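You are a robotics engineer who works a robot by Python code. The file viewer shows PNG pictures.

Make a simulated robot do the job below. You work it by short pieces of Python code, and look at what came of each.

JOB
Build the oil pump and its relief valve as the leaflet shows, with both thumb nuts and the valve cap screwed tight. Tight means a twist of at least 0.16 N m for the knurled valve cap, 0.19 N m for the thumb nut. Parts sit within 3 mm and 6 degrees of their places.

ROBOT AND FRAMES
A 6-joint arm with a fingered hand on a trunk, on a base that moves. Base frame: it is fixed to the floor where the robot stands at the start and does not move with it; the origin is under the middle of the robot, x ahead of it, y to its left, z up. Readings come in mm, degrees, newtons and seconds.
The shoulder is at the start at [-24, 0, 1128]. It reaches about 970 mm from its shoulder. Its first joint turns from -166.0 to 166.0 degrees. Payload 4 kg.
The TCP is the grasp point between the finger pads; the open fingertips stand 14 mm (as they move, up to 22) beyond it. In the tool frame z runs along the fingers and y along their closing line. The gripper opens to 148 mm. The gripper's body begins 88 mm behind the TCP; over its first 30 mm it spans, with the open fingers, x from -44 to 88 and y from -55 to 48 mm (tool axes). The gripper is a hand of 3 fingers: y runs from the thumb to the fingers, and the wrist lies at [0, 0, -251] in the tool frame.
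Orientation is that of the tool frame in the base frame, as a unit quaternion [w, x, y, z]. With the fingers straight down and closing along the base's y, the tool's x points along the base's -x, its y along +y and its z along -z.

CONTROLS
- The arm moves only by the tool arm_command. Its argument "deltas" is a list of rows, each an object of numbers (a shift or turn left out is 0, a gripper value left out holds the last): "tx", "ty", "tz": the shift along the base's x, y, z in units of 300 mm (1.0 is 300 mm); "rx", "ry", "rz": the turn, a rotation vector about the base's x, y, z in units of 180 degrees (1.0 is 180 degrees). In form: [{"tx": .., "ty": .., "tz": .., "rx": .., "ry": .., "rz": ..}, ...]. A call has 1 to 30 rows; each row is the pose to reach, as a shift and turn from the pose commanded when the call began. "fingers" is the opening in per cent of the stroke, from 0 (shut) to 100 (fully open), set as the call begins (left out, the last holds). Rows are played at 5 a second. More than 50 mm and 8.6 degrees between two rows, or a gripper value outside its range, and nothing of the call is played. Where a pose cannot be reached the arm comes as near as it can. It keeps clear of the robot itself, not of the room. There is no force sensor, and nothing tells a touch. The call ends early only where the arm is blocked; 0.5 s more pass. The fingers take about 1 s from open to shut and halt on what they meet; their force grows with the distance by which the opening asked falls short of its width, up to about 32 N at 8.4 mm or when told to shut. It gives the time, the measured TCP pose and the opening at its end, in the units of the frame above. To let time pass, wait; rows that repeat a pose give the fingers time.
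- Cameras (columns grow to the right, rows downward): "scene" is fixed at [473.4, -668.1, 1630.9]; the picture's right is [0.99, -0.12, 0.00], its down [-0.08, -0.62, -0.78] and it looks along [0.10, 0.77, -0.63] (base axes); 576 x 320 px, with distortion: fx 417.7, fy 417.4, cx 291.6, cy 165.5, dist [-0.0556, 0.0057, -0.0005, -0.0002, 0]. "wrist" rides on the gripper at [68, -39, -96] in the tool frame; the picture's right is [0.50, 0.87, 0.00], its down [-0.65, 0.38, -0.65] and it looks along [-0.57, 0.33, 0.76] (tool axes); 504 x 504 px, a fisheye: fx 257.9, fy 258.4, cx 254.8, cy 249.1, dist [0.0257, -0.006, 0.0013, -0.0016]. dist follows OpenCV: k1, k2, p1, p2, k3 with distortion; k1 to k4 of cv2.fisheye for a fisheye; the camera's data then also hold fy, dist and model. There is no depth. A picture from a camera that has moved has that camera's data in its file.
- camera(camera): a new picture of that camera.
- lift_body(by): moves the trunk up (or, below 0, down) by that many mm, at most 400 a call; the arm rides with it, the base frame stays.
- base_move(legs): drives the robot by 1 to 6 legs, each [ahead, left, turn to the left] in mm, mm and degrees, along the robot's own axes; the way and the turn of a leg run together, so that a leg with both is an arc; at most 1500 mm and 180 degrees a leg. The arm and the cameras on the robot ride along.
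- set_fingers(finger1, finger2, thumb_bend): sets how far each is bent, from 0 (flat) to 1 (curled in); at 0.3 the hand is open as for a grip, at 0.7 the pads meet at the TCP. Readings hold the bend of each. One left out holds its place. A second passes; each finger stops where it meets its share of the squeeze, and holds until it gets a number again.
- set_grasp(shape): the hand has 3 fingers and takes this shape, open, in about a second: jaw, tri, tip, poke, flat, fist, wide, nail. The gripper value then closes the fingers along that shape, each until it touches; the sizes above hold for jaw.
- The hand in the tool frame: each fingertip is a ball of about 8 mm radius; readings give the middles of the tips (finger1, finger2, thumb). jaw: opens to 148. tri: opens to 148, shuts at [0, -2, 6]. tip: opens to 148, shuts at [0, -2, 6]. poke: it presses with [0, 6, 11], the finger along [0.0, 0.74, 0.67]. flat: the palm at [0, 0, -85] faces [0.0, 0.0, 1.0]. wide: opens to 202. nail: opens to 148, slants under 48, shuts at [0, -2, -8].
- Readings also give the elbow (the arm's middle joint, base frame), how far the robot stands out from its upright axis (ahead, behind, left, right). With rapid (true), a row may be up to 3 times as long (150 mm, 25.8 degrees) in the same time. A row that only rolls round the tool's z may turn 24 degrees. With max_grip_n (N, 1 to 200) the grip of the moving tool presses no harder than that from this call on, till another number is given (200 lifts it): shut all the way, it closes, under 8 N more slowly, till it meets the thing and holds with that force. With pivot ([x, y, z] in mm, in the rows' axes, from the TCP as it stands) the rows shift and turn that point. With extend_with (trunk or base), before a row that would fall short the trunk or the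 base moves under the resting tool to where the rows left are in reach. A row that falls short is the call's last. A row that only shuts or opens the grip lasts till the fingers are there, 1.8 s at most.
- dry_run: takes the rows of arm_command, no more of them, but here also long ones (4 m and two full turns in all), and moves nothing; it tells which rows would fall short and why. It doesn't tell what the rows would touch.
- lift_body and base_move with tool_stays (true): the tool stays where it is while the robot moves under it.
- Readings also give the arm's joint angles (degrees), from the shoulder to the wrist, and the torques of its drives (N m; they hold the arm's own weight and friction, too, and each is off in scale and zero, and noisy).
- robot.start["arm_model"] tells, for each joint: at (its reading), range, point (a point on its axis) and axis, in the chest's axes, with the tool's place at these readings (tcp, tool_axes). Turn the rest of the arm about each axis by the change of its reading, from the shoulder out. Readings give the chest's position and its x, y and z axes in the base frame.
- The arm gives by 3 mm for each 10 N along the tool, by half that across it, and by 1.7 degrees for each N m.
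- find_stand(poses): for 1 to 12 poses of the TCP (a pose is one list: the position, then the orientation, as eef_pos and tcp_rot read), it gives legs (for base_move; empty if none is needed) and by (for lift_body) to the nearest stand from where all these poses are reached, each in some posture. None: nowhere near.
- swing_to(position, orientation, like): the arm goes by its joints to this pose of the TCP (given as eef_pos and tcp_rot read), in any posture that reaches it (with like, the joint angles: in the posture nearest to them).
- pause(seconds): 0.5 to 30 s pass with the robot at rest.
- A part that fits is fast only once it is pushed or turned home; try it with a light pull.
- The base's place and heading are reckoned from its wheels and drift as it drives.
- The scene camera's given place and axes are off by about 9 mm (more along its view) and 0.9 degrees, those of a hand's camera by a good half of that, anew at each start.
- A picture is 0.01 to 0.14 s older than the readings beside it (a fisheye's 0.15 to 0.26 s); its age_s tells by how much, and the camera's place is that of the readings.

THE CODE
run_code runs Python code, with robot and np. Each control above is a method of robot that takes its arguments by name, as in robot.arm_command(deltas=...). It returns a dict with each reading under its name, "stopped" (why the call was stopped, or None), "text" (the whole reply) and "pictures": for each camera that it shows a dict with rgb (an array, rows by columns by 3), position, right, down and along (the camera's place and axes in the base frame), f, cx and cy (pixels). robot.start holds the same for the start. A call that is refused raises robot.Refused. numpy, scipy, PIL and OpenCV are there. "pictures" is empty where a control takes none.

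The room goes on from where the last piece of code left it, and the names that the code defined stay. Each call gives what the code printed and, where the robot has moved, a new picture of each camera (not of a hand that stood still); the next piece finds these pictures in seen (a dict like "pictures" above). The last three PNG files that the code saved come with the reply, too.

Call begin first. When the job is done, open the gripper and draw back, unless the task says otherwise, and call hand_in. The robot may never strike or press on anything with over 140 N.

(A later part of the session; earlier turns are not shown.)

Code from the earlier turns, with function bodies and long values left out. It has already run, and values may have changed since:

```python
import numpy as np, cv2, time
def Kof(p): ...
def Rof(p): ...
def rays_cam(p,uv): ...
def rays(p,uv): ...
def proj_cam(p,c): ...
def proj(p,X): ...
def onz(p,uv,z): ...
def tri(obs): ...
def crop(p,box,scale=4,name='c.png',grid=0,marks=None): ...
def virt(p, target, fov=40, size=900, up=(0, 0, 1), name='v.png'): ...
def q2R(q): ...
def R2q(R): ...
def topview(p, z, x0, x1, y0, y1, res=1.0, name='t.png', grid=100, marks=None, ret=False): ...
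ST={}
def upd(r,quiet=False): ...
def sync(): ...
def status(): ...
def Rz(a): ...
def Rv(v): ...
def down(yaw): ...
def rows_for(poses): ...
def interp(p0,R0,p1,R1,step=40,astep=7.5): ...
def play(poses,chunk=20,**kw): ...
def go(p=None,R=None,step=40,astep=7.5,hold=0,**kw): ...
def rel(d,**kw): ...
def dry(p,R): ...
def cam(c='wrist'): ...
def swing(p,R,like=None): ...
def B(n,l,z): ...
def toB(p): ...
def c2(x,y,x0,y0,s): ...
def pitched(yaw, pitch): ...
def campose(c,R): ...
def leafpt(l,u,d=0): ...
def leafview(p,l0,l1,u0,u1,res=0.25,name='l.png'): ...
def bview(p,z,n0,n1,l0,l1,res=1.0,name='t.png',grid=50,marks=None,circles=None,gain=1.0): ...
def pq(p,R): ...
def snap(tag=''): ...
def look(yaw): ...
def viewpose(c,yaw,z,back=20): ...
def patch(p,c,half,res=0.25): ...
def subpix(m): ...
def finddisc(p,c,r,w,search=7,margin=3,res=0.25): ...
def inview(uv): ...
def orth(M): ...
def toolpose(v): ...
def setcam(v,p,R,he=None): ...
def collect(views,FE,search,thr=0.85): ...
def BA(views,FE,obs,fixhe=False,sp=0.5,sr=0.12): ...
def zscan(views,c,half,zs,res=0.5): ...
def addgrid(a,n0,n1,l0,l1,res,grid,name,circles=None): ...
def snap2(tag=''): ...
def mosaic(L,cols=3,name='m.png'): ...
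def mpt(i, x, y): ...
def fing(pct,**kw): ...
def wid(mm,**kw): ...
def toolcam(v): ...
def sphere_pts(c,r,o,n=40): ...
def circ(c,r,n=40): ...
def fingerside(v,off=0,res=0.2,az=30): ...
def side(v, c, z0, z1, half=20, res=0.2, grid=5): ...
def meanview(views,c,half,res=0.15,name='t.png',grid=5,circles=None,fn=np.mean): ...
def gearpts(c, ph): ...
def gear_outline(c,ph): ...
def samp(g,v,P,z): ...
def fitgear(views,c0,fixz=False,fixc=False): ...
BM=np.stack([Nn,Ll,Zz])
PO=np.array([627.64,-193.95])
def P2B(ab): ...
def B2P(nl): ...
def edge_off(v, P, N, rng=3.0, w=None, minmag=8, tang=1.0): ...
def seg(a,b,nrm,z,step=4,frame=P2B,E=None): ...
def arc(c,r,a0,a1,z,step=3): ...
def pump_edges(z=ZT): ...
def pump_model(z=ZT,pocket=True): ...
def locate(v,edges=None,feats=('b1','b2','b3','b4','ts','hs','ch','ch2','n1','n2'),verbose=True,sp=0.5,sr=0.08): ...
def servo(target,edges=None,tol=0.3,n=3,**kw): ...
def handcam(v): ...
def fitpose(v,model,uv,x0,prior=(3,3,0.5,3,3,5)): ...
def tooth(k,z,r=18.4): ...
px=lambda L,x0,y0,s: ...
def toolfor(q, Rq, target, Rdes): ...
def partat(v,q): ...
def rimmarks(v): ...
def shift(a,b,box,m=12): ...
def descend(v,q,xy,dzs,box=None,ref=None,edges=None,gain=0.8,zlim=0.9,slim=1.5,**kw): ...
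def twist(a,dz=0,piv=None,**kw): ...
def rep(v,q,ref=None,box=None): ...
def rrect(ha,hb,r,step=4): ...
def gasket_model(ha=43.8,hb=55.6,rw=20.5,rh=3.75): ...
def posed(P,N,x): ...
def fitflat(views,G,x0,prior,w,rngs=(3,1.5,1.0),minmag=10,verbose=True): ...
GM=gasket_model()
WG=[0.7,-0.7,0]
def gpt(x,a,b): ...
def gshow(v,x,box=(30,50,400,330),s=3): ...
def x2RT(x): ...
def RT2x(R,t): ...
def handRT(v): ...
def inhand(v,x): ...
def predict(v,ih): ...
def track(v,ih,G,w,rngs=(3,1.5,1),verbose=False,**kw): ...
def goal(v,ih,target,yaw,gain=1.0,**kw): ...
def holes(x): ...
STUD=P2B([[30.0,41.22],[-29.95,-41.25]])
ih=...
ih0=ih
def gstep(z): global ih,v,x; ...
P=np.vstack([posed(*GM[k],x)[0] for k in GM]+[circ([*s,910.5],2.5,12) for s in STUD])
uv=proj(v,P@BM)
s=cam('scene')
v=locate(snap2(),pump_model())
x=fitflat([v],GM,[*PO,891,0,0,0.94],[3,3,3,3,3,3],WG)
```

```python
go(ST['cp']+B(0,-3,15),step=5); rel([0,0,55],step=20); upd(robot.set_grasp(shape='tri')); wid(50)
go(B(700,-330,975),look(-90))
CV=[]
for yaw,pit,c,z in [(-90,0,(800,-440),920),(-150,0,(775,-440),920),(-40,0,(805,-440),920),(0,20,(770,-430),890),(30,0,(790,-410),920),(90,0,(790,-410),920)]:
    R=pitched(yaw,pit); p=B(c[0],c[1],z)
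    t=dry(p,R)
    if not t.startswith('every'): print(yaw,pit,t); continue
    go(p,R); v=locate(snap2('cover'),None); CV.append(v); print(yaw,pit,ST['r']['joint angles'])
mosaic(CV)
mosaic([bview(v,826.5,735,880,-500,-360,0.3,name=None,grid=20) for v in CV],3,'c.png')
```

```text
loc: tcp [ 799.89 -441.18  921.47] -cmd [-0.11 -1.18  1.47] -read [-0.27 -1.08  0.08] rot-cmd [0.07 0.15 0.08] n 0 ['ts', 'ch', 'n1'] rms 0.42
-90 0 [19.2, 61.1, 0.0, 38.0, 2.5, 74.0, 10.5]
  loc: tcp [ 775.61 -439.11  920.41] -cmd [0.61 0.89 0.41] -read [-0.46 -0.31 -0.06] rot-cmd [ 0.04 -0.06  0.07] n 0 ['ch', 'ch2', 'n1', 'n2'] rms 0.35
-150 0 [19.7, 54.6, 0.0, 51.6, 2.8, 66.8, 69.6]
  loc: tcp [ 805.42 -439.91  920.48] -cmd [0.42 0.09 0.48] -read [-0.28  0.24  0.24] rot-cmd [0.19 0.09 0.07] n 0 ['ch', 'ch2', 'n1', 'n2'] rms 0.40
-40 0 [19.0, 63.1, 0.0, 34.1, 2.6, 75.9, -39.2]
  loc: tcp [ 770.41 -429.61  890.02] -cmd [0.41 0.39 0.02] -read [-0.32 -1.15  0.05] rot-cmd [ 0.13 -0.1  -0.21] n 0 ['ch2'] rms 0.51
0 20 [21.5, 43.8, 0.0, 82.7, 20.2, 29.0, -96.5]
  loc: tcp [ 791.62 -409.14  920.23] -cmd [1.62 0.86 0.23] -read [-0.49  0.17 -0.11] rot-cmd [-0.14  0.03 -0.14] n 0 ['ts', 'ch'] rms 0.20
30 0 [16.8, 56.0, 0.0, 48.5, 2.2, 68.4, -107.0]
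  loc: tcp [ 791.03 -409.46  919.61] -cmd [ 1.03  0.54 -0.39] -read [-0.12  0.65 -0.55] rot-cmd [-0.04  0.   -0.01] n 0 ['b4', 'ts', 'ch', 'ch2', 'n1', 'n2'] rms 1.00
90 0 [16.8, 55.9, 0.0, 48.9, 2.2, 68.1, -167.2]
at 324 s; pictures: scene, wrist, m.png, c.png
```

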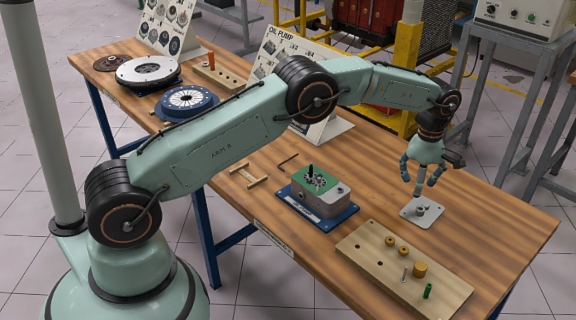

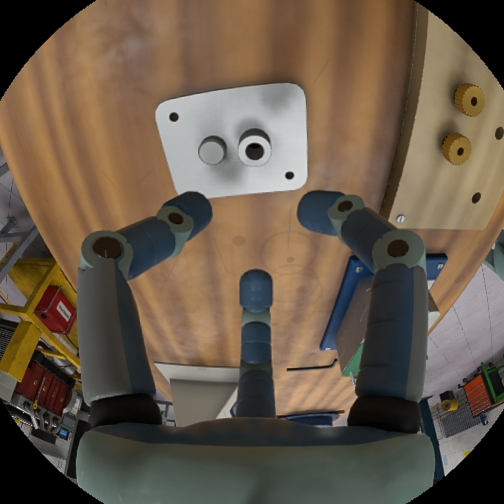

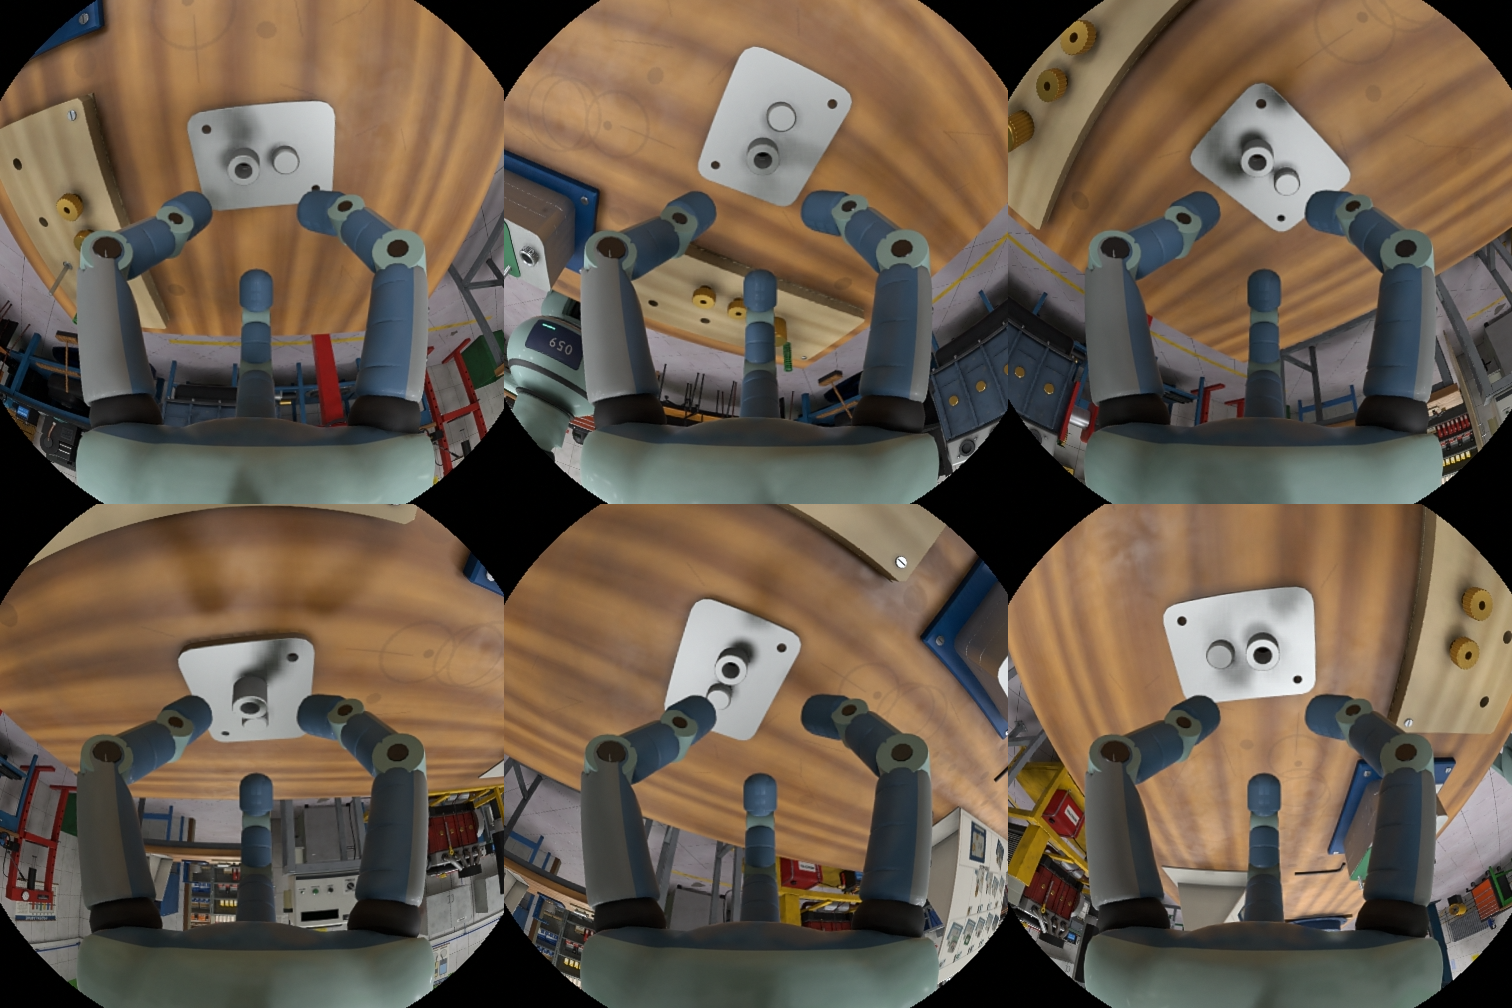

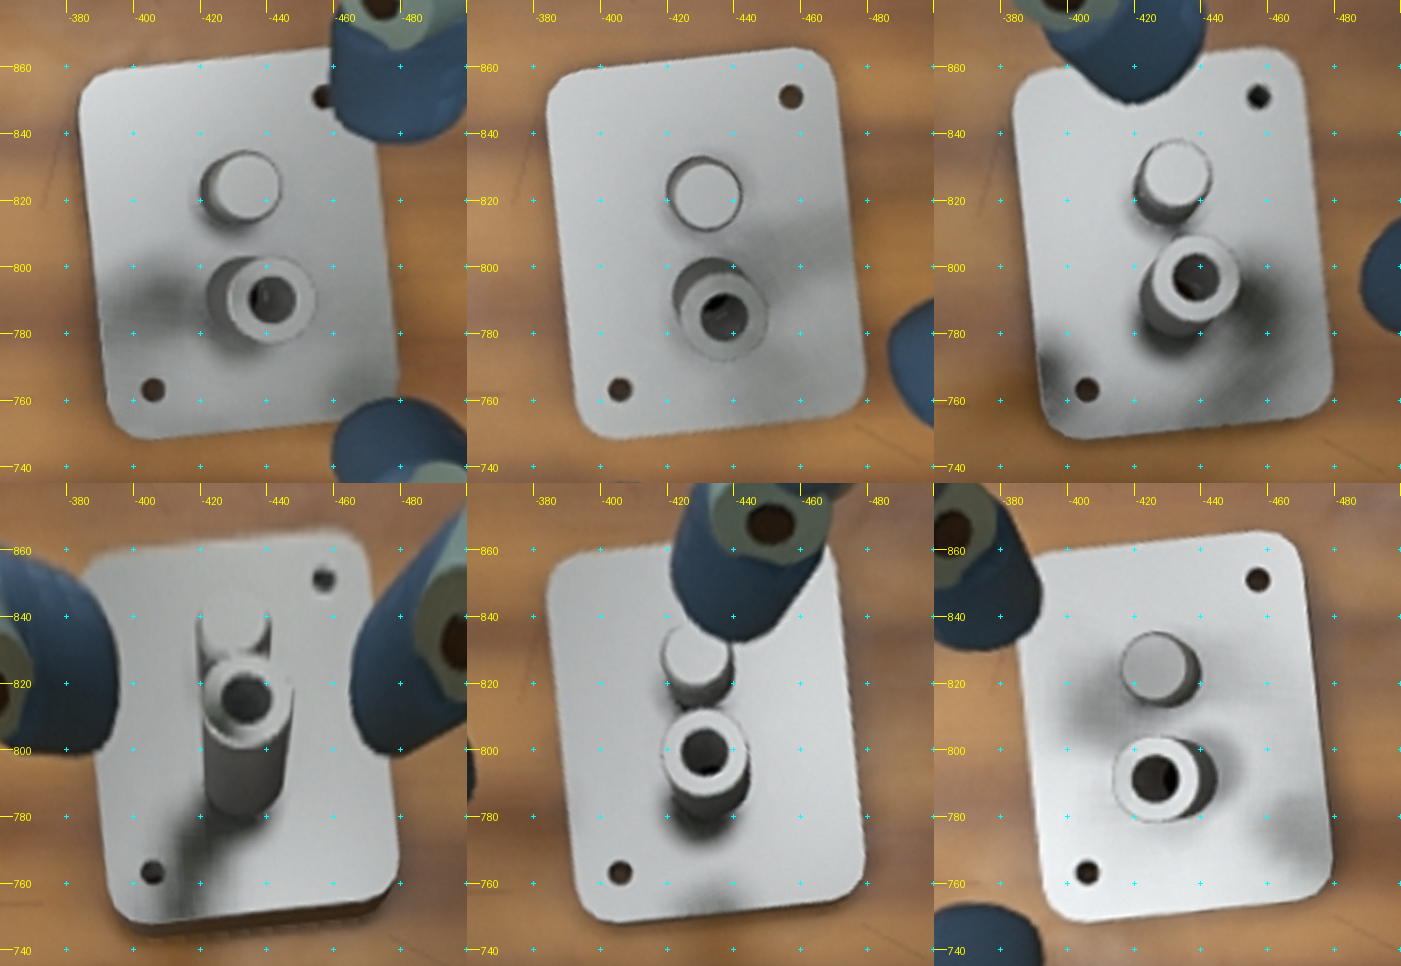

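```python
def cover_model(ha=43.8,hb=55.6,rh=3.6):
    G={'out':rrect(ha,hb,12.5)}
    t=np.radians(np.arange(0,360,30)); e=np.c_[np.cos(t),np.sin(t)]
    G['hole']=(np.vstack([[30,41.2]+rh*e,[-30,-41.2]+rh*e]),np.vstack([-e,-e])); return G
CM=cover_model(); WC=[0,0,-1]
XC=fitflat(CV,CM,[807.1,-431.5,826.5,0,0,95.8],[3,3,3,.01,.01,3],WC)
bc=gpt(XC,0,15.8); b2=gpt(XC,0,-15.8); print(bc,b2)
mosaic([side(CV[i],c,815,865,22) for c in (bc,b2) for i in range(6)],6)
R=look(XC[5]+90+120-360)
go(B(790,-420,920),look(0)); go(B(bc[0],bc[1],890),R); v=locate(snap2(),None); fitflat([v],CM,XC,[3,3,3,3,3,3],WC); status()
```

```text
fit [ 807.03 -431.48  826.6    -0.     -0.06   95.82] sd [0.02 0.02 0.03 0.01 0.04 0.03] {'out': (470, 0.07, 0.19), 'hole': (131, 0.07, 0.22)}
[ 791.31 -433.08  826.59] [ 822.75 -429.87  826.62]
  loc: tcp [ 792.01 -433.09  890.59] -cmd [ 0.7  -0.02  0.59] -read [ 0.52 -0.88  0.53] rot-cmd [-0.    0.19  0.09] n 0 ['ts', 'ch', 'ch2', 'n1', 'n2'] rms 0.63
  fit [ 806.75 -430.96  827.66    0.25    0.23   95.69] sd [0.07 0.11 0.34 0.26 0.21 0.09] {'out': (71, -0.01, 0.18), 'hole': (24, 0.16, 0.2)}
t 328.9 pos [895.3 105.3 890.6] cmd [896.08 103.82 890.  ] rot err [-0.1   0.05 -0.04] grip 49.7 tri bend [0.57, 0.57, 0.57]
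  joints [18.6, 60.4, 0.0, 44.7, 2.5, 68.0, -25.0] torq [1.5, -29.97, 0.17, -7.68, -0.01, 0.32, -0.03] tips [[28.3, 16.5, 5.8], [-27.6, 17.0, 6.0], [-1.2, -32.5, 5.9]]
at 329 s; pictures: scene, wrist, m.png
```

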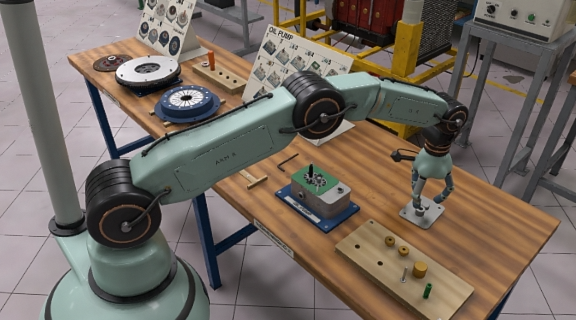

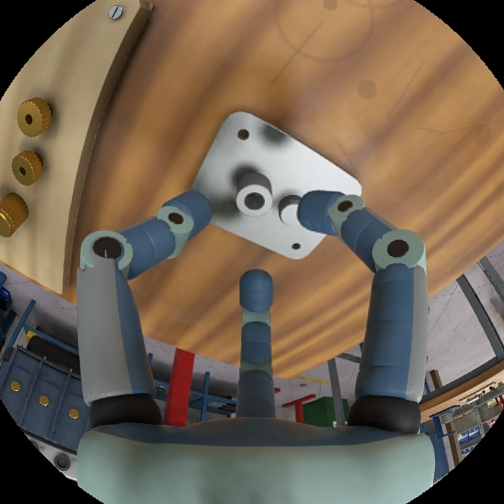

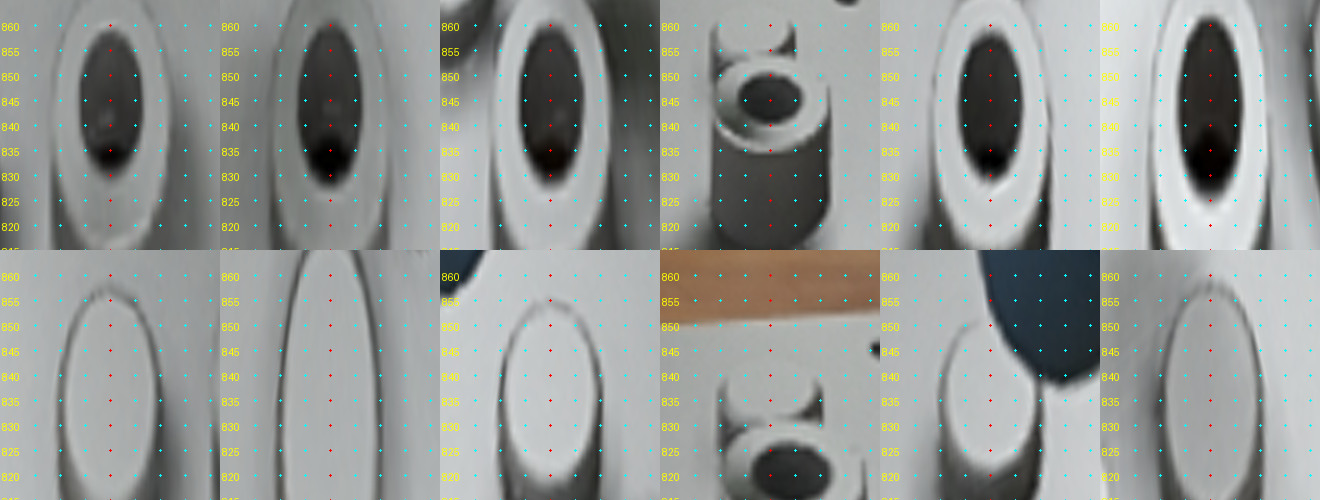

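```python
wid(42); go(B(bc[0],bc[1],850),step=10)
def relservo(G,x0,ab,dz,w,n=2,tol=0.5):
    for i in range(n+1):
        v=snap2(); x=fitflat([v],G,x0,[3,3,0.5,.1,.1,3],w,verbose=False); e=gpt(x,*ab)+[0,0,dz]-toB(v['tp']); print('  err',e)
        if np.linalg.norm(e[:2])<tol and abs(e[2])<0.8 or i==n: return v,x
        qq=ST['cp']+e@BM
        if np.linalg.norm(e)<1.2: go(qq+[0,0,1.5])
        go(qq,step=5)
v,x=relservo(CM,XC,(0,15.8),16.8,WC); ih=inhand(v,x); print(RT2x(*ih))
fing(0,max_grip_n=30); robot.pause(seconds=0.5); v=snap2(); x,ih=track(v,ih,CM,WC); status()
rel([0,0,16],step=4); v=snap2(); x,ih=track(v,ih,CM,WC,verbose=True); status()
robot.pause(seconds=2); v=snap2(); x,ih=track(v,ih,CM,WC)
def cshow(v,x,box=(120,90,400,330),s=4,extra=[]):
    P=np.vstack([posed(*CM[k],x)[0] for k in CM]+extra); return crop(v,box,s,'c.png',marks=proj(v,P@BM))
cshow(v,x)
```

```text
err [-0.65  0.76 -6.63]
  err [-0.28 -0.27  0.03]
[  8.01  13.32 -16.72   0.19  -0.09 149.86]
  part [ 810.75 -429.72  829.1     0.13    1.05   98.34] | in hand [  9.34  16.67 -15.15  -0.66   0.67 152.39] grip 19.0
t 335.5 pos [895.7 105.8 844.4] cmd [895.1  104.06 843.37] rot err [-0.1   0.05  0.11] grip 19.0 tri bend [0.66, 0.65, 0.66]
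  joints [18.4, 64.0, 0.0, 45.1, 2.5, 63.9, -25.0] torq [1.68, -30.89, 0.15, -8.01, -0.01, 0.23, -0.02] tips [[14.7, 6.3, 5.3], [-17.3, 9.2, 4.7], [0.1, -12.1, 3.9]]
  fit [ 810.5  -429.07  845.19    1.21    5.47   96.59] sd [0.1  0.15 0.33 0.2  0.19 0.11] {'out': (60, 0.03, 0.25), 'hole': (22, 0.2, 0.28)}
  part [ 810.5  -429.07  845.19    1.21    5.47   96.59] | in hand [  9.28  16.25 -14.82  -3.51   4.1  150.63] grip 18.6
t 337.2 pos [895.4 105.7 860.5] cmd [895.1  104.06 859.37] rot err [-0.21  0.09  0.11] grip 18.6 tri bend [0.66, 0.64, 0.66]
  joints [18.4, 62.8, 0.0, 45.0, 2.5, 65.4, -25.0] torq [1.59, -31.57, 0.07, -8.33, 0.01, 0.2, -0.02] tips [[14.4, 7.7, 4.4], [-17.3, 9.2, 4.7], [1.4, -11.2, 3.4]]
  part [ 811.04 -431.02  844.98    2.39    3.81   91.68] | in hand [ 11.18  15.54 -14.93  -1.48   4.07 145.72] grip 17.9
at 340 s; pictures: scene, wrist, c.png
```

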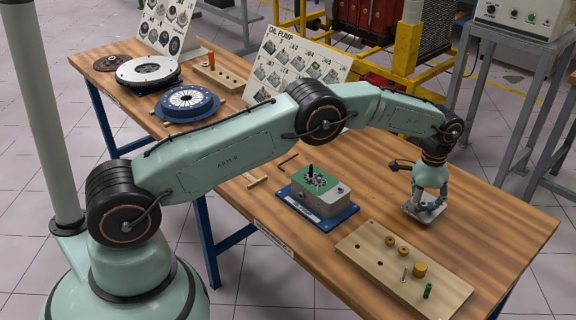

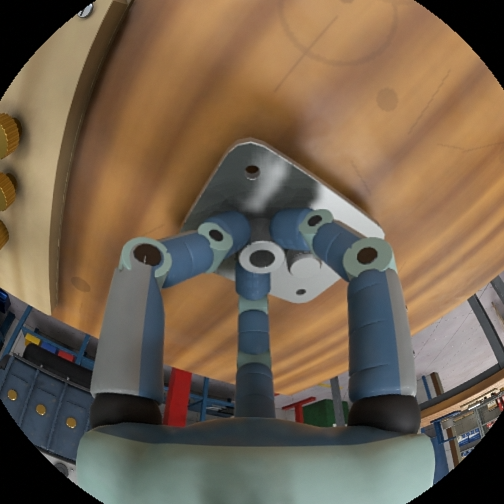

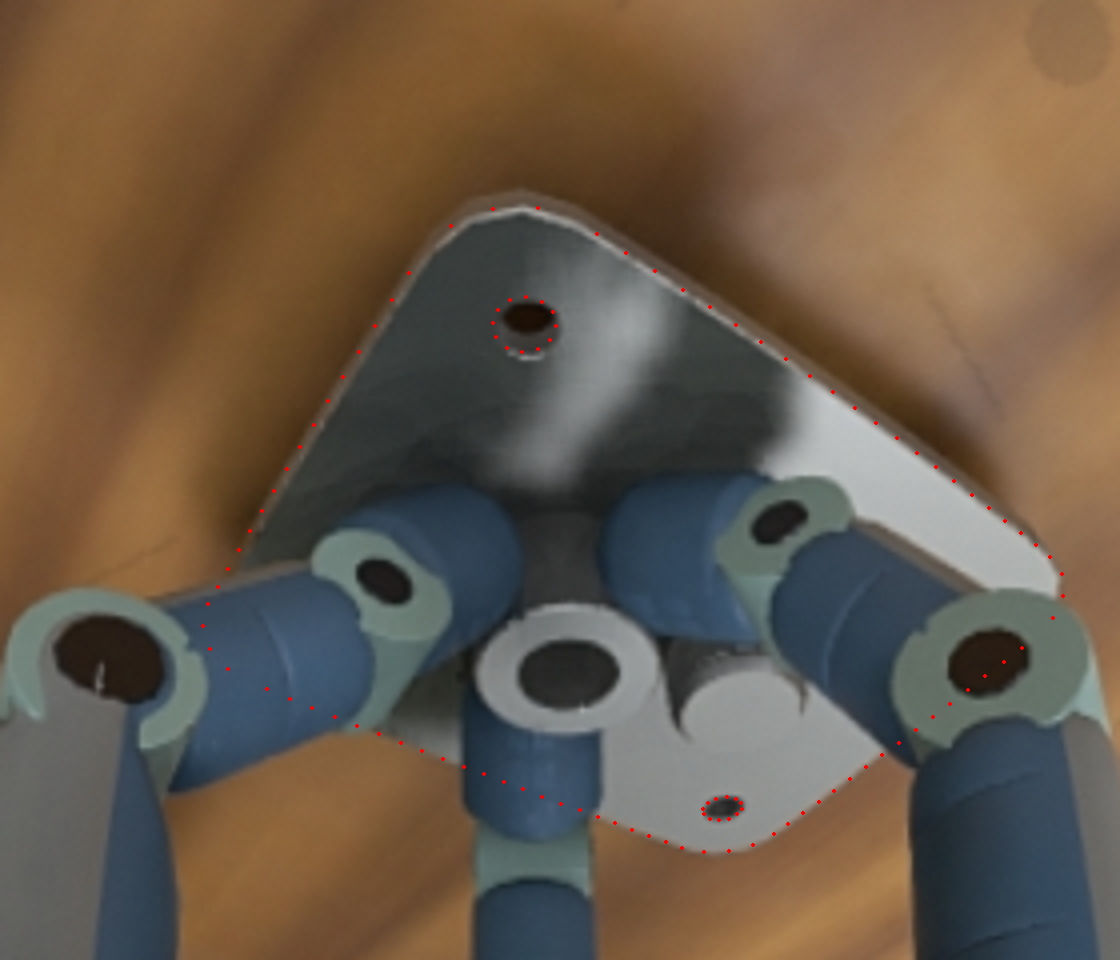

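```python
for i in range(3):
    robot.pause(seconds=0.5); v=snap2(); x,ih=track(v,ih,CM,WC); print(v['rd']['fingertips'])
cshow(v,x)
```

```text
part [ 812.48 -431.41  844.29    1.58    2.92   92.07] | in hand [ 12.33  16.48 -15.63  -1.23   2.9  146.1 ] grip 17.9
[[15.3, 6.4, 4.4], [-15.2, 13.3, 4.6], [0.4, -10.9, 4.4]]
  part [ 813.18 -430.9   845.29    2.69    2.93   93.08] | in hand [ 12.33  17.34 -14.67  -0.59   3.81 147.12] grip 18.1
[[14.2, 7.6, 5.3], [-15.7, 9.4, 5.3], [-0.1, -12.1, 3.5]]
  part [ 809.15 -429.85  846.28    0.92   13.49   91.64] | in hand [  9.15  14.58 -14.04 -10.26   8.6  145.68] grip 1.7
[[-6.8, 7.3, -2.3], [-8.1, -5.7, 0.5], [0.6, -4.3, 2.8]]
at 343 s; pictures: scene, wrist, c.png
```

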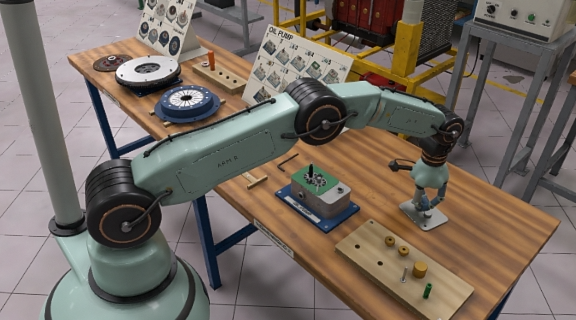

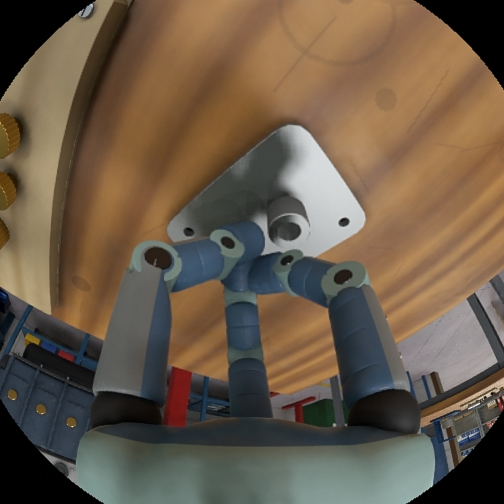

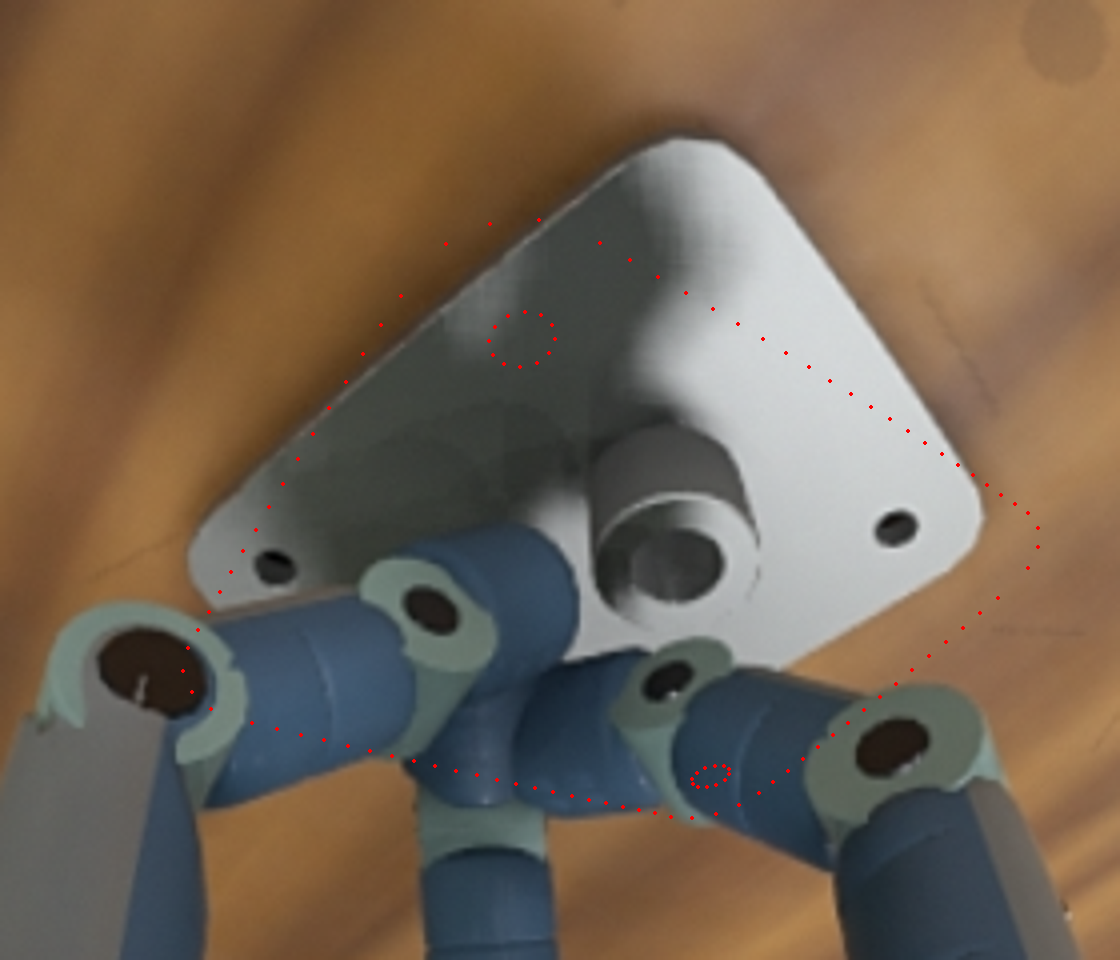

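```python
rel([0,0,45],step=15); upd(robot.set_grasp(shape='tri')); wid(60); v=locate(snap2(),None,feats=('ts','n1','n2')); status()
bview(v,826.6,720,890,-520,-340,0.2,grid=10)
```

```text
loc: tcp [ 791.83 -431.72  904.68] -cmd [1.17 0.6  0.31] -read [-0.51 -0.05 -0.17] rot-cmd [-0.02  0.19  0.17] n 0 ['ts', 'n1', 'n2'] rms 0.33
t 347.7 pos [895.7 106.1 904.5] cmd [895.1  104.06 904.37] rot err [-0.1   0.05  0.11] grip 59.0 tri bend [0.54, 0.54, 0.54]
  joints [18.6, 59.2, 0.0, 44.8, 2.5, 69.1, -24.9] torq [1.64, -29.64, 0.17, -7.78, -0.01, 0.3, -0.02] tips [[33.5, 18.9, 6.2], [-31.8, 20.1, 5.8], [0.3, -37.8, 6.1]]
at 348 s; pictures: scene, wrist, t.png
```

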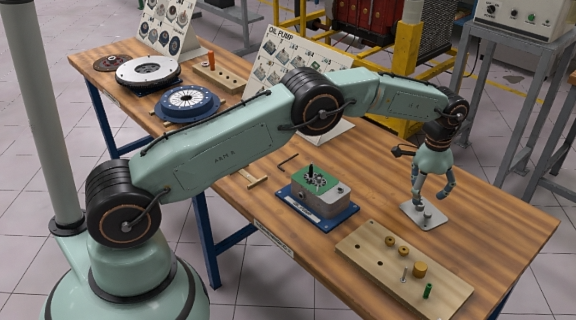

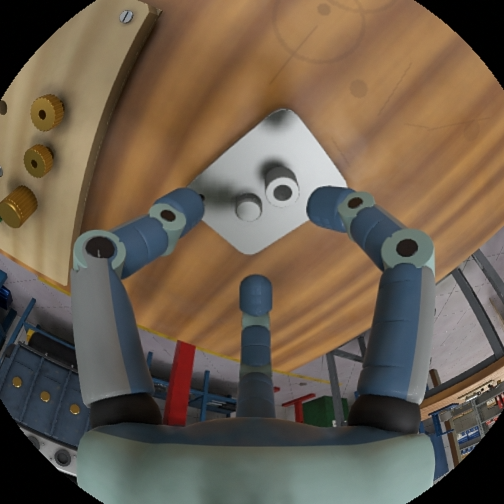

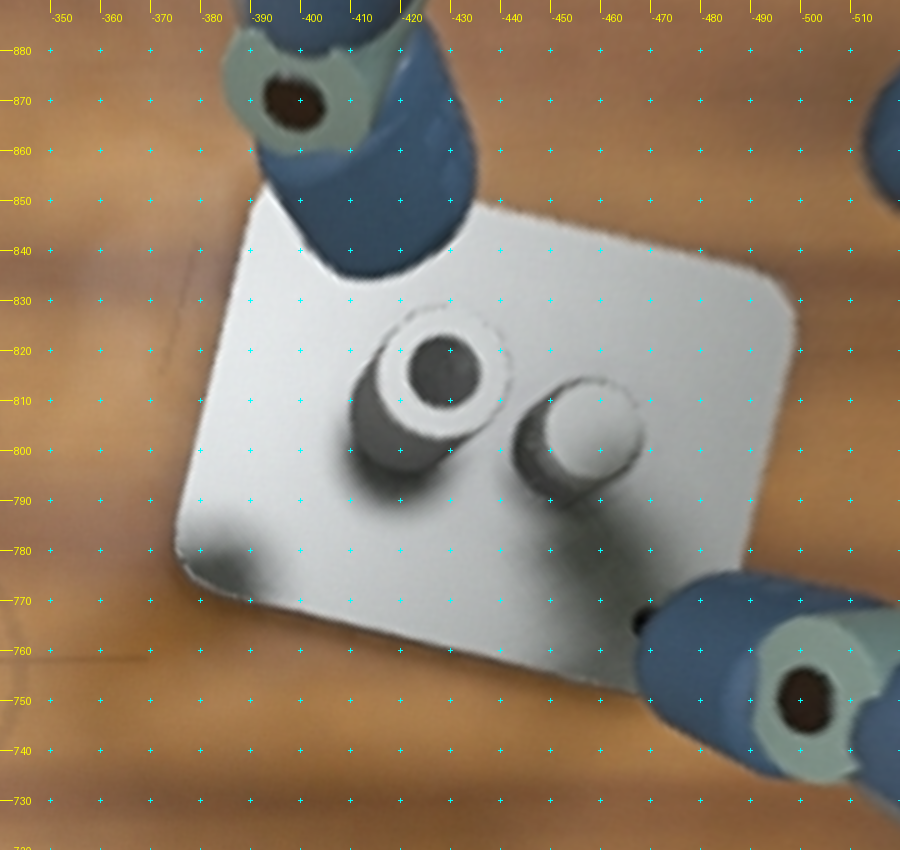

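```python
XC=fitflat([v],CM,[803.5,-437,826.6,0,0,-12.5],[5,5,.5,.01,.01,5],WC,rngs=(5,3,1.5,1))
bc=gpt(XC,0,15.8); R=look(XC[5]+90+120-360); print(bc,dry(B(bc[0],bc[1],843),R))
wid(42); go(B(bc[0],bc[1],890),R); go(B(bc[0],bc[1],843.5),step=10)
v,x=relservo(CM,XC,(0,15.8),16.5,WC); ih=inhand(v,x); print(RT2x(*ih)); XC=x
fing(0,max_grip_n=12)
for i in range(4):
    robot.pause(seconds=0.5); v=snap2(); x,ih=track(v,ih,CM,WC); print(v['rd']['fingertips'],v['rd']['joint torques'])
cshow(v,x)
```

```text
fit [ 803.68 -436.69  827.33   -0.      0.    -13.6 ] sd [0.07 0.06 0.12 0.01 0.01 0.09] {'out': (71, -0.0, 0.18), 'hole': (10, -0.16, 0.24)}
[ 807.39 -421.33  827.33] every row is in reach
fingertips at the last pose, as now bent (base frame): [[940.0, 118.0, 837.0], [880.0, 94.0, 837.0], [888.0, 159.0, 837.0]]
  err [ 0.01 -1.29  0.03]
  err [-0.07  0.18 -0.08]
[  7.87  13.47 -16.61   0.05   0.3  149.95]
  part [ 805.31 -435.96  827.77    0.06   -0.16  -13.48] | in hand [  7.61  12.92 -16.16  -0.03   0.43 149.97] grip 18.8
[[13.5, 7.9, 5.5], [-14.6, 9.2, 6.3], [0.1, -18.2, 5.9]] [1.44, -31.59, 0.14, -8.32, 0.06, 0.27, -0.02]
  part [ 805.42 -435.91  827.8     0.09   -0.13  -13.51] | in hand [  7.59  12.85 -16.17  -0.06   0.41 149.93] grip 18.8
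[[13.5, 7.9, 5.5], [-14.6, 9.2, 6.3], [0.1, -18.2, 5.9]] [1.42, -31.5, 0.24, -8.17, 0.06, 0.25, -0.03]
  part [ 805.42 -435.91  827.81    0.08   -0.12  -13.52] | in hand [  7.59  12.85 -16.16  -0.05   0.4  149.92] grip 18.8
[[13.5, 7.9, 5.5], [-14.6, 9.2, 6.3], [0.1, -18.2, 5.9]] [1.35, -31.48, 0.2, -8.22, 0.06, 0.25, -0.01]
  part [ 805.34 -435.53  827.89    0.11   -0.16  -13.82] | in hand [  7.55  12.5  -15.95  -0.08   0.45 149.62] grip 20.1
[[13.5, 7.9, 5.5], [-15.2, 8.3, 6.4], [0.3, -18.7, 5.3]] [1.58, -31.51, 0.16, -8.39, 0.02, 0.31, 0.0]
at 361 s; pictures: scene, wrist, c.png
```

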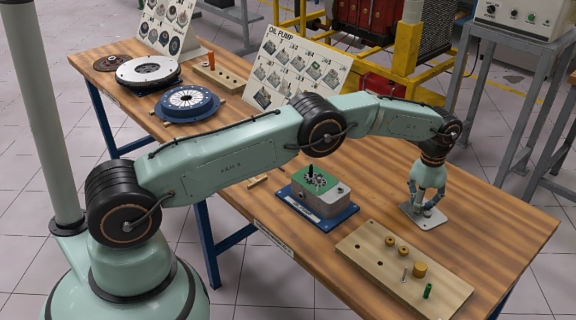

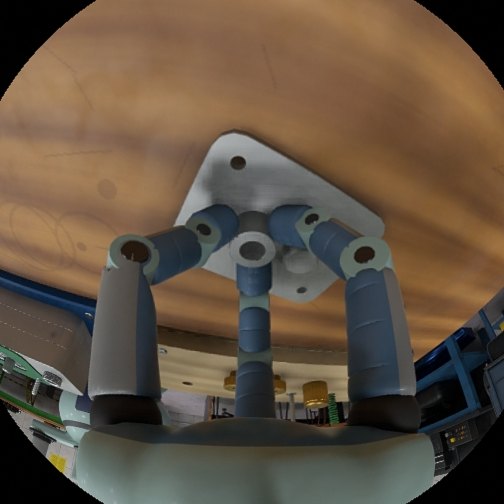

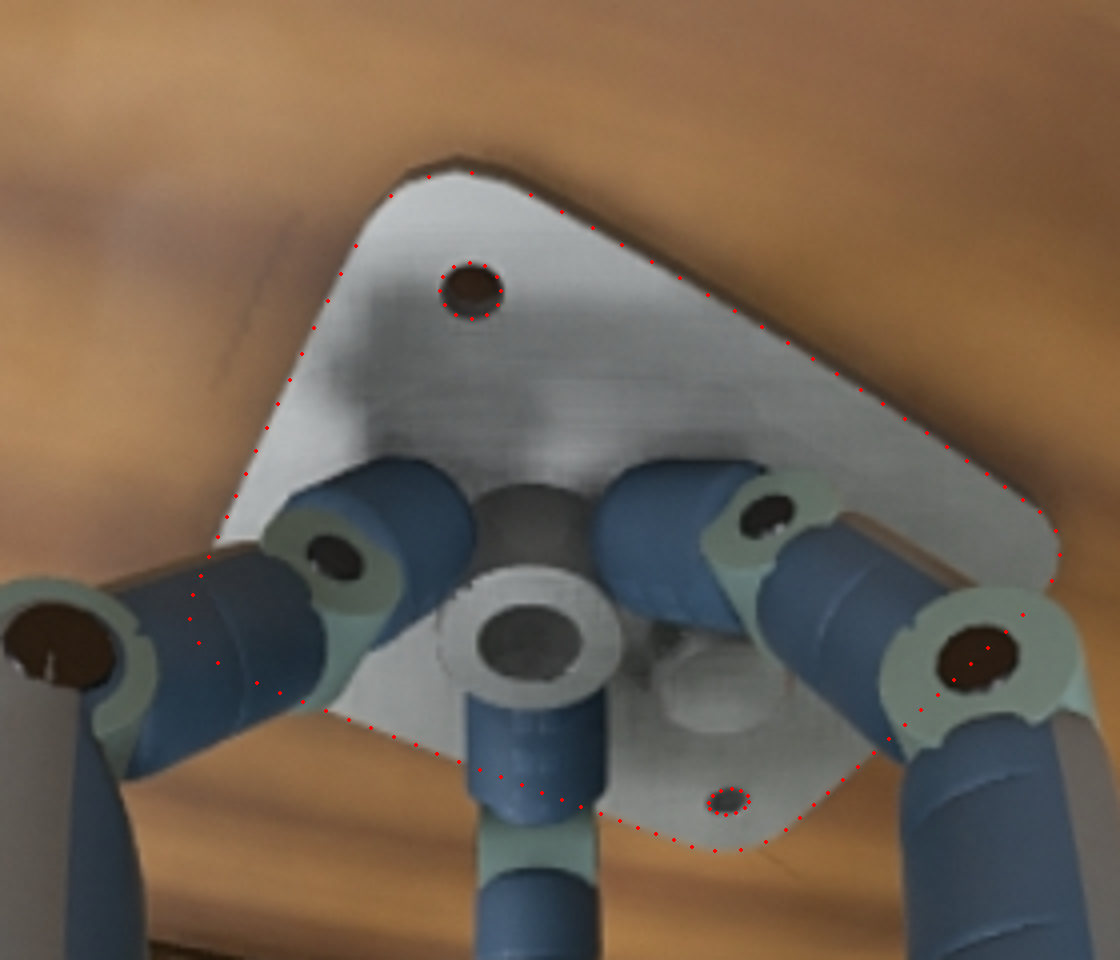

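```python
rel([0,0,7],step=2)
for i in range(5):
    robot.pause(seconds=0.7); v=snap2(); x,ih=track(v,ih,CM,WC); print(v['rd']['fingertips'],v['rd']['joint torques'])
cshow(v,x,s=3)
```

```text
part [ 803.35 -436.35  833.27    3.36   -2.58  -17.22] | in hand [  8.01  11.82 -16.71  -2.35   3.62 146.22] grip 20.1
[[14.4, 8.7, 6.1], [-15.2, 8.3, 6.4], [0.3, -18.7, 5.3]] [1.66, -32.21, 0.12, -8.5, -0.02, 0.25, 0.02]
  part [ 806.2  -436.65  833.69    3.8    -0.65   -9.74] | in hand [  5.29  12.92 -16.24  -3.32   1.9  153.7 ] grip 19.3
[[14.7, 8.1, 4.8], [-14.6, 9.1, 6.0], [0.6, -18.5, 5.9]] [1.65, -32.2, 0.16, -8.55, -0.04, 0.25, 0.0]
  part [ 805.   -436.44  832.65    3.05   -0.09  -10.58] | in hand [  6.38  12.38 -17.28  -2.77   1.14 152.86] grip 18.7
[[13.7, 7.4, 5.9], [-15.2, 9.3, 6.3], [0.6, -18.5, 5.9]] [1.52, -32.23, 0.17, -8.5, -0.03, 0.25, -0.03]
  part [ 804.73 -436.35  832.6     3.11   -0.56  -11.46] | in hand [  6.68  12.22 -17.38  -2.68   1.61 151.98] grip 18.5
[[13.7, 7.4, 5.9], [-15.3, 8.8, 6.1], [0.6, -18.5, 5.9]] [1.65, -32.2, 0.19, -8.53, 0.01, 0.23, -0.02]
  part [ 804.78 -436.25  832.82    2.58   -1.21  -11.28] | in hand [  6.57  12.17 -17.11  -2.     2.08 152.16] grip 18.9
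[[13.7, 7.4, 5.9], [-15.3, 8.8, 6.1], [0.6, -18.5, 5.9]] [1.62, -32.28, 0.11, -8.51, -0.03, 0.26, -0.02]
at 368 s; pictures: scene, wrist, c.png
```

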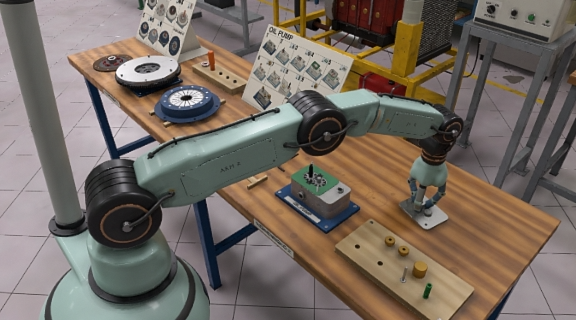

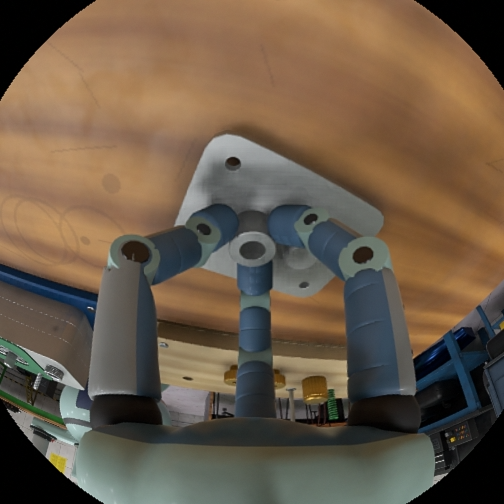

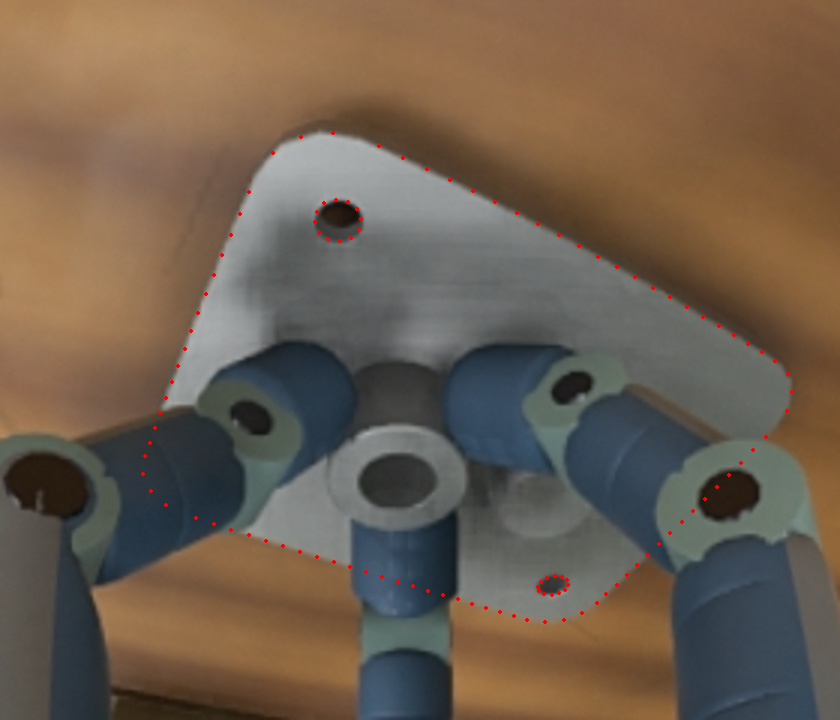

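```python
def watch(n,G=CM,w=WC,dt=0.6):
    global v,x,ih
    for i in range(n):
        robot.pause(seconds=dt); v=snap2(); x=fitflat([v],G,predict(v,ih),[3,3,3,3,3,6],w,rngs=(4,2,1),verbose=False); ih=inhand(v,x); print('  ',RT2x(*ih),v['rd']['grip_width'],v['rd']['fingertips'])
rel([0,0,-6.5],step=2); wid(36); watch(1)
XC=x.copy(); XC[3:5]=0; v,x=relservo(CM,XC,(0,15.8),16.5,WC,n=1); ih=inhand(v,x)
print('7 N'); fing(0,max_grip_n=7); watch(2); rel([0,0,7],step=2); watch(6)
```

```text
[  6.62  12.54 -17.12  -0.03   0.49 151.95] 35.6 [[21.6, 12.8, 6.0], [-22.9, 12.6, 5.3], [0.4, -25.5, 6.2]]
  err [ 0.21  1.55 -0.78]
  err [-0.06 -0.2   0.2 ]
7 N
   [  7.62  14.35 -16.1   -0.28   0.44 152.83] 20.3 [[14.8, 9.0, 5.4], [-16.6, 8.6, 7.4], [0.6, -16.8, 6.3]]
   [  7.62  14.36 -16.12  -0.24   0.42 152.85] 20.3 [[14.8, 9.0, 5.4], [-16.6, 8.6, 7.4], [0.6, -16.8, 6.3]]
   [  6.91  14.11 -16.9   -3.29   1.88 154.18] 20.3 [[14.8, 9.0, 5.4], [-16.6, 8.6, 7.4], [0.1, -16.7, 4.8]]
   [  6.98  14.1  -16.9   -3.2    1.99 154.04] 20.3 [[14.8, 9.0, 5.4], [-16.6, 8.6, 7.4], [0.1, -16.7, 4.8]]
   [  6.94  14.1  -16.84  -3.25   2.07 154.01] 20.3 [[14.8, 9.0, 5.4], [-16.6, 8.6, 7.4], [0.1, -16.7, 4.8]]
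   [  6.97  14.09 -16.9   -3.23   2.03 154.02] 20.3 [[14.8, 9.0, 5.4], [-16.6, 8.6, 7.4], [0.1, -16.7, 4.8]]
   [  7.37  14.17 -16.92  -2.35   1.51 153.36] 19.4 [[14.8, 9.0, 5.4], [-16.6, 8.6, 7.4], [0.5, -17.7, 5.8]]
   [  6.53  14.51 -16.79  -2.46   1.31 155.55] 19.3 [[14.8, 9.0, 5.4], [-15.7, 9.3, 5.7], [0.5, -17.7, 5.8]]
at 385 s; pictures: scene, wrist
```

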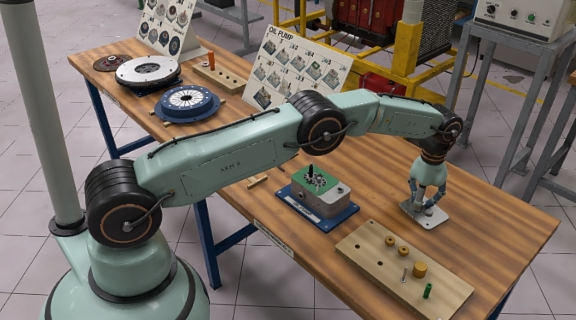

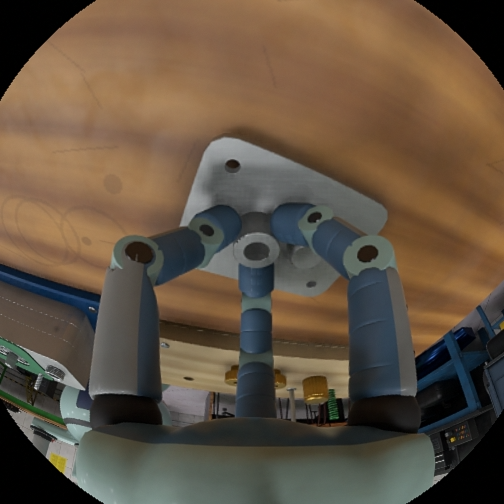

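```python
rel([0,0,-6.5],step=2); wid(36,max_grip_n=200); watch(1)
XC=x.copy(); XC[3:5]=0; v,x=relservo(CM,XC,(0,15.8),16.5,WC,n=1); ih=inhand(v,x)
print('18.5 mm'); wid(18.5); watch(2); rel([0,0,9],step=2); watch(7)
```

```text
[  6.82  14.68 -16.06  -0.05   0.43 154.85] 35.5 [[23.3, 13.2, 5.5], [-21.6, 12.8, 6.7], [-0.1, -25.6, 6.3]]
  err [-0.16 -0.41  0.29]
18.5 mm
   [  5.73  15.41 -15.46  -0.18   0.45 158.45] 21.8 [[15.2, 7.5, 5.9], [-15.1, 9.2, 5.0], [-0.3, -16.6, 5.1]]
   [  5.74  15.37 -15.46  -0.19   0.43 158.46] 21.8 [[15.2, 7.5, 5.9], [-15.1, 9.2, 5.0], [-0.3, -16.6, 5.1]]
   [  5.54  15.08 -15.91  -1.51   1.19 158.58] 21.7 [[15.9, 8.9, 5.0], [-15.1, 9.2, 5.0], [-0.3, -16.6, 5.1]]
   [  5.84  14.67 -16.38  -2.25   0.79 157.95] 21.4 [[15.9, 8.9, 5.0], [-14.9, 8.1, 5.2], [0.0, -17.3, 5.1]]
   [  6.    14.43 -16.51  -2.39   0.79 157.34] 21.4 [[15.9, 8.9, 5.0], [-14.9, 8.1, 5.2], [0.0, -17.3, 5.1]]
   [  5.6   14.59 -16.1   -2.01   0.97 158.35] 21.9 [[14.8, 8.0, 4.6], [-14.9, 8.1, 5.2], [0.0, -17.3, 5.1]]
   [  5.61  14.58 -16.13  -2.     0.93 158.37] 21.9 [[14.8, 8.0, 4.6], [-14.9, 8.1, 5.2], [0.0, -17.3, 5.1]]
   [  5.6   14.58 -16.11  -2.01   0.96 158.36] 21.9 [[14.8, 8.0, 4.6], [-14.9, 8.1, 5.2], [0.0, -17.3, 5.1]]
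   [  5.6   14.59 -16.12  -1.99   0.95 158.39] 21.9 [[14.8, 8.0, 4.6], [-14.9, 8.1, 5.2], [0.0, -17.3, 5.1]]
at 401 s; pictures: scene, wrist
```

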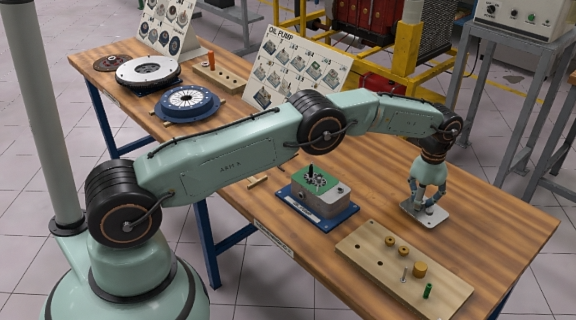

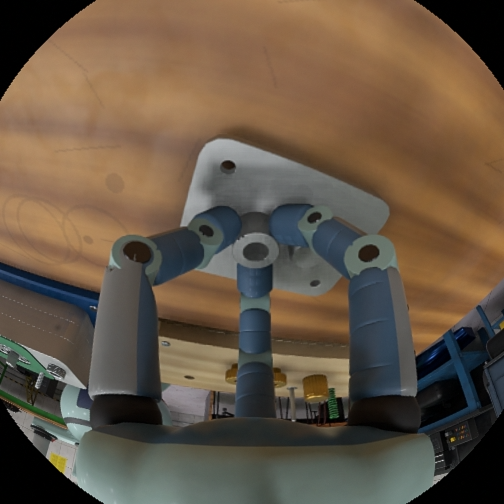

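```python
t,R=toolfor(ih[1],ih[0],[770,-194,845],Rz(0.94)); print(t)
rel([0,0,8],step=4)
go(B(790,-300,t[2]),step=20); go(B(*t),R,step=20,astep=3); watch(3); status()
```

```text
[ 769.61 -177.77  860.51]
   [  5.33  14.54 -16.05  -2.32   1.13 158.71] 21.9 [[14.8, 8.0, 4.6], [-14.9, 8.1, 5.2], [0.0, -17.3, 5.1]]
   [  5.79  14.32 -15.99  -1.69   1.05 157.6 ] 22.1 [[13.5, 8.3, 4.9], [-14.8, 7.2, 4.8], [0.0, -17.3, 5.1]]
   [  5.73  14.35 -15.93  -1.69   0.97 157.73] 22.1 [[13.5, 8.3, 4.9], [-14.8, 7.2, 4.8], [0.0, -17.3, 5.1]]
t 408.6 pos [729.4 299.8 860.5] cmd [730.83 299.64 860.51] rot err [ 0.23  0.18 -0.08] grip 22.1 tri bend [0.66, 0.65, 0.64]
  joints [-4.0, 51.4, 0.0, 68.0, -3.1, 53.4, 103.7] torq [0.15, -29.49, 0.22, -7.7, -0.06, 0.26, -0.01] tips [[13.5, 8.3, 4.9], [-14.8, 7.2, 4.8], [0.0, -17.3, 5.1]]
at 409 s; pictures: scene, wrist
```

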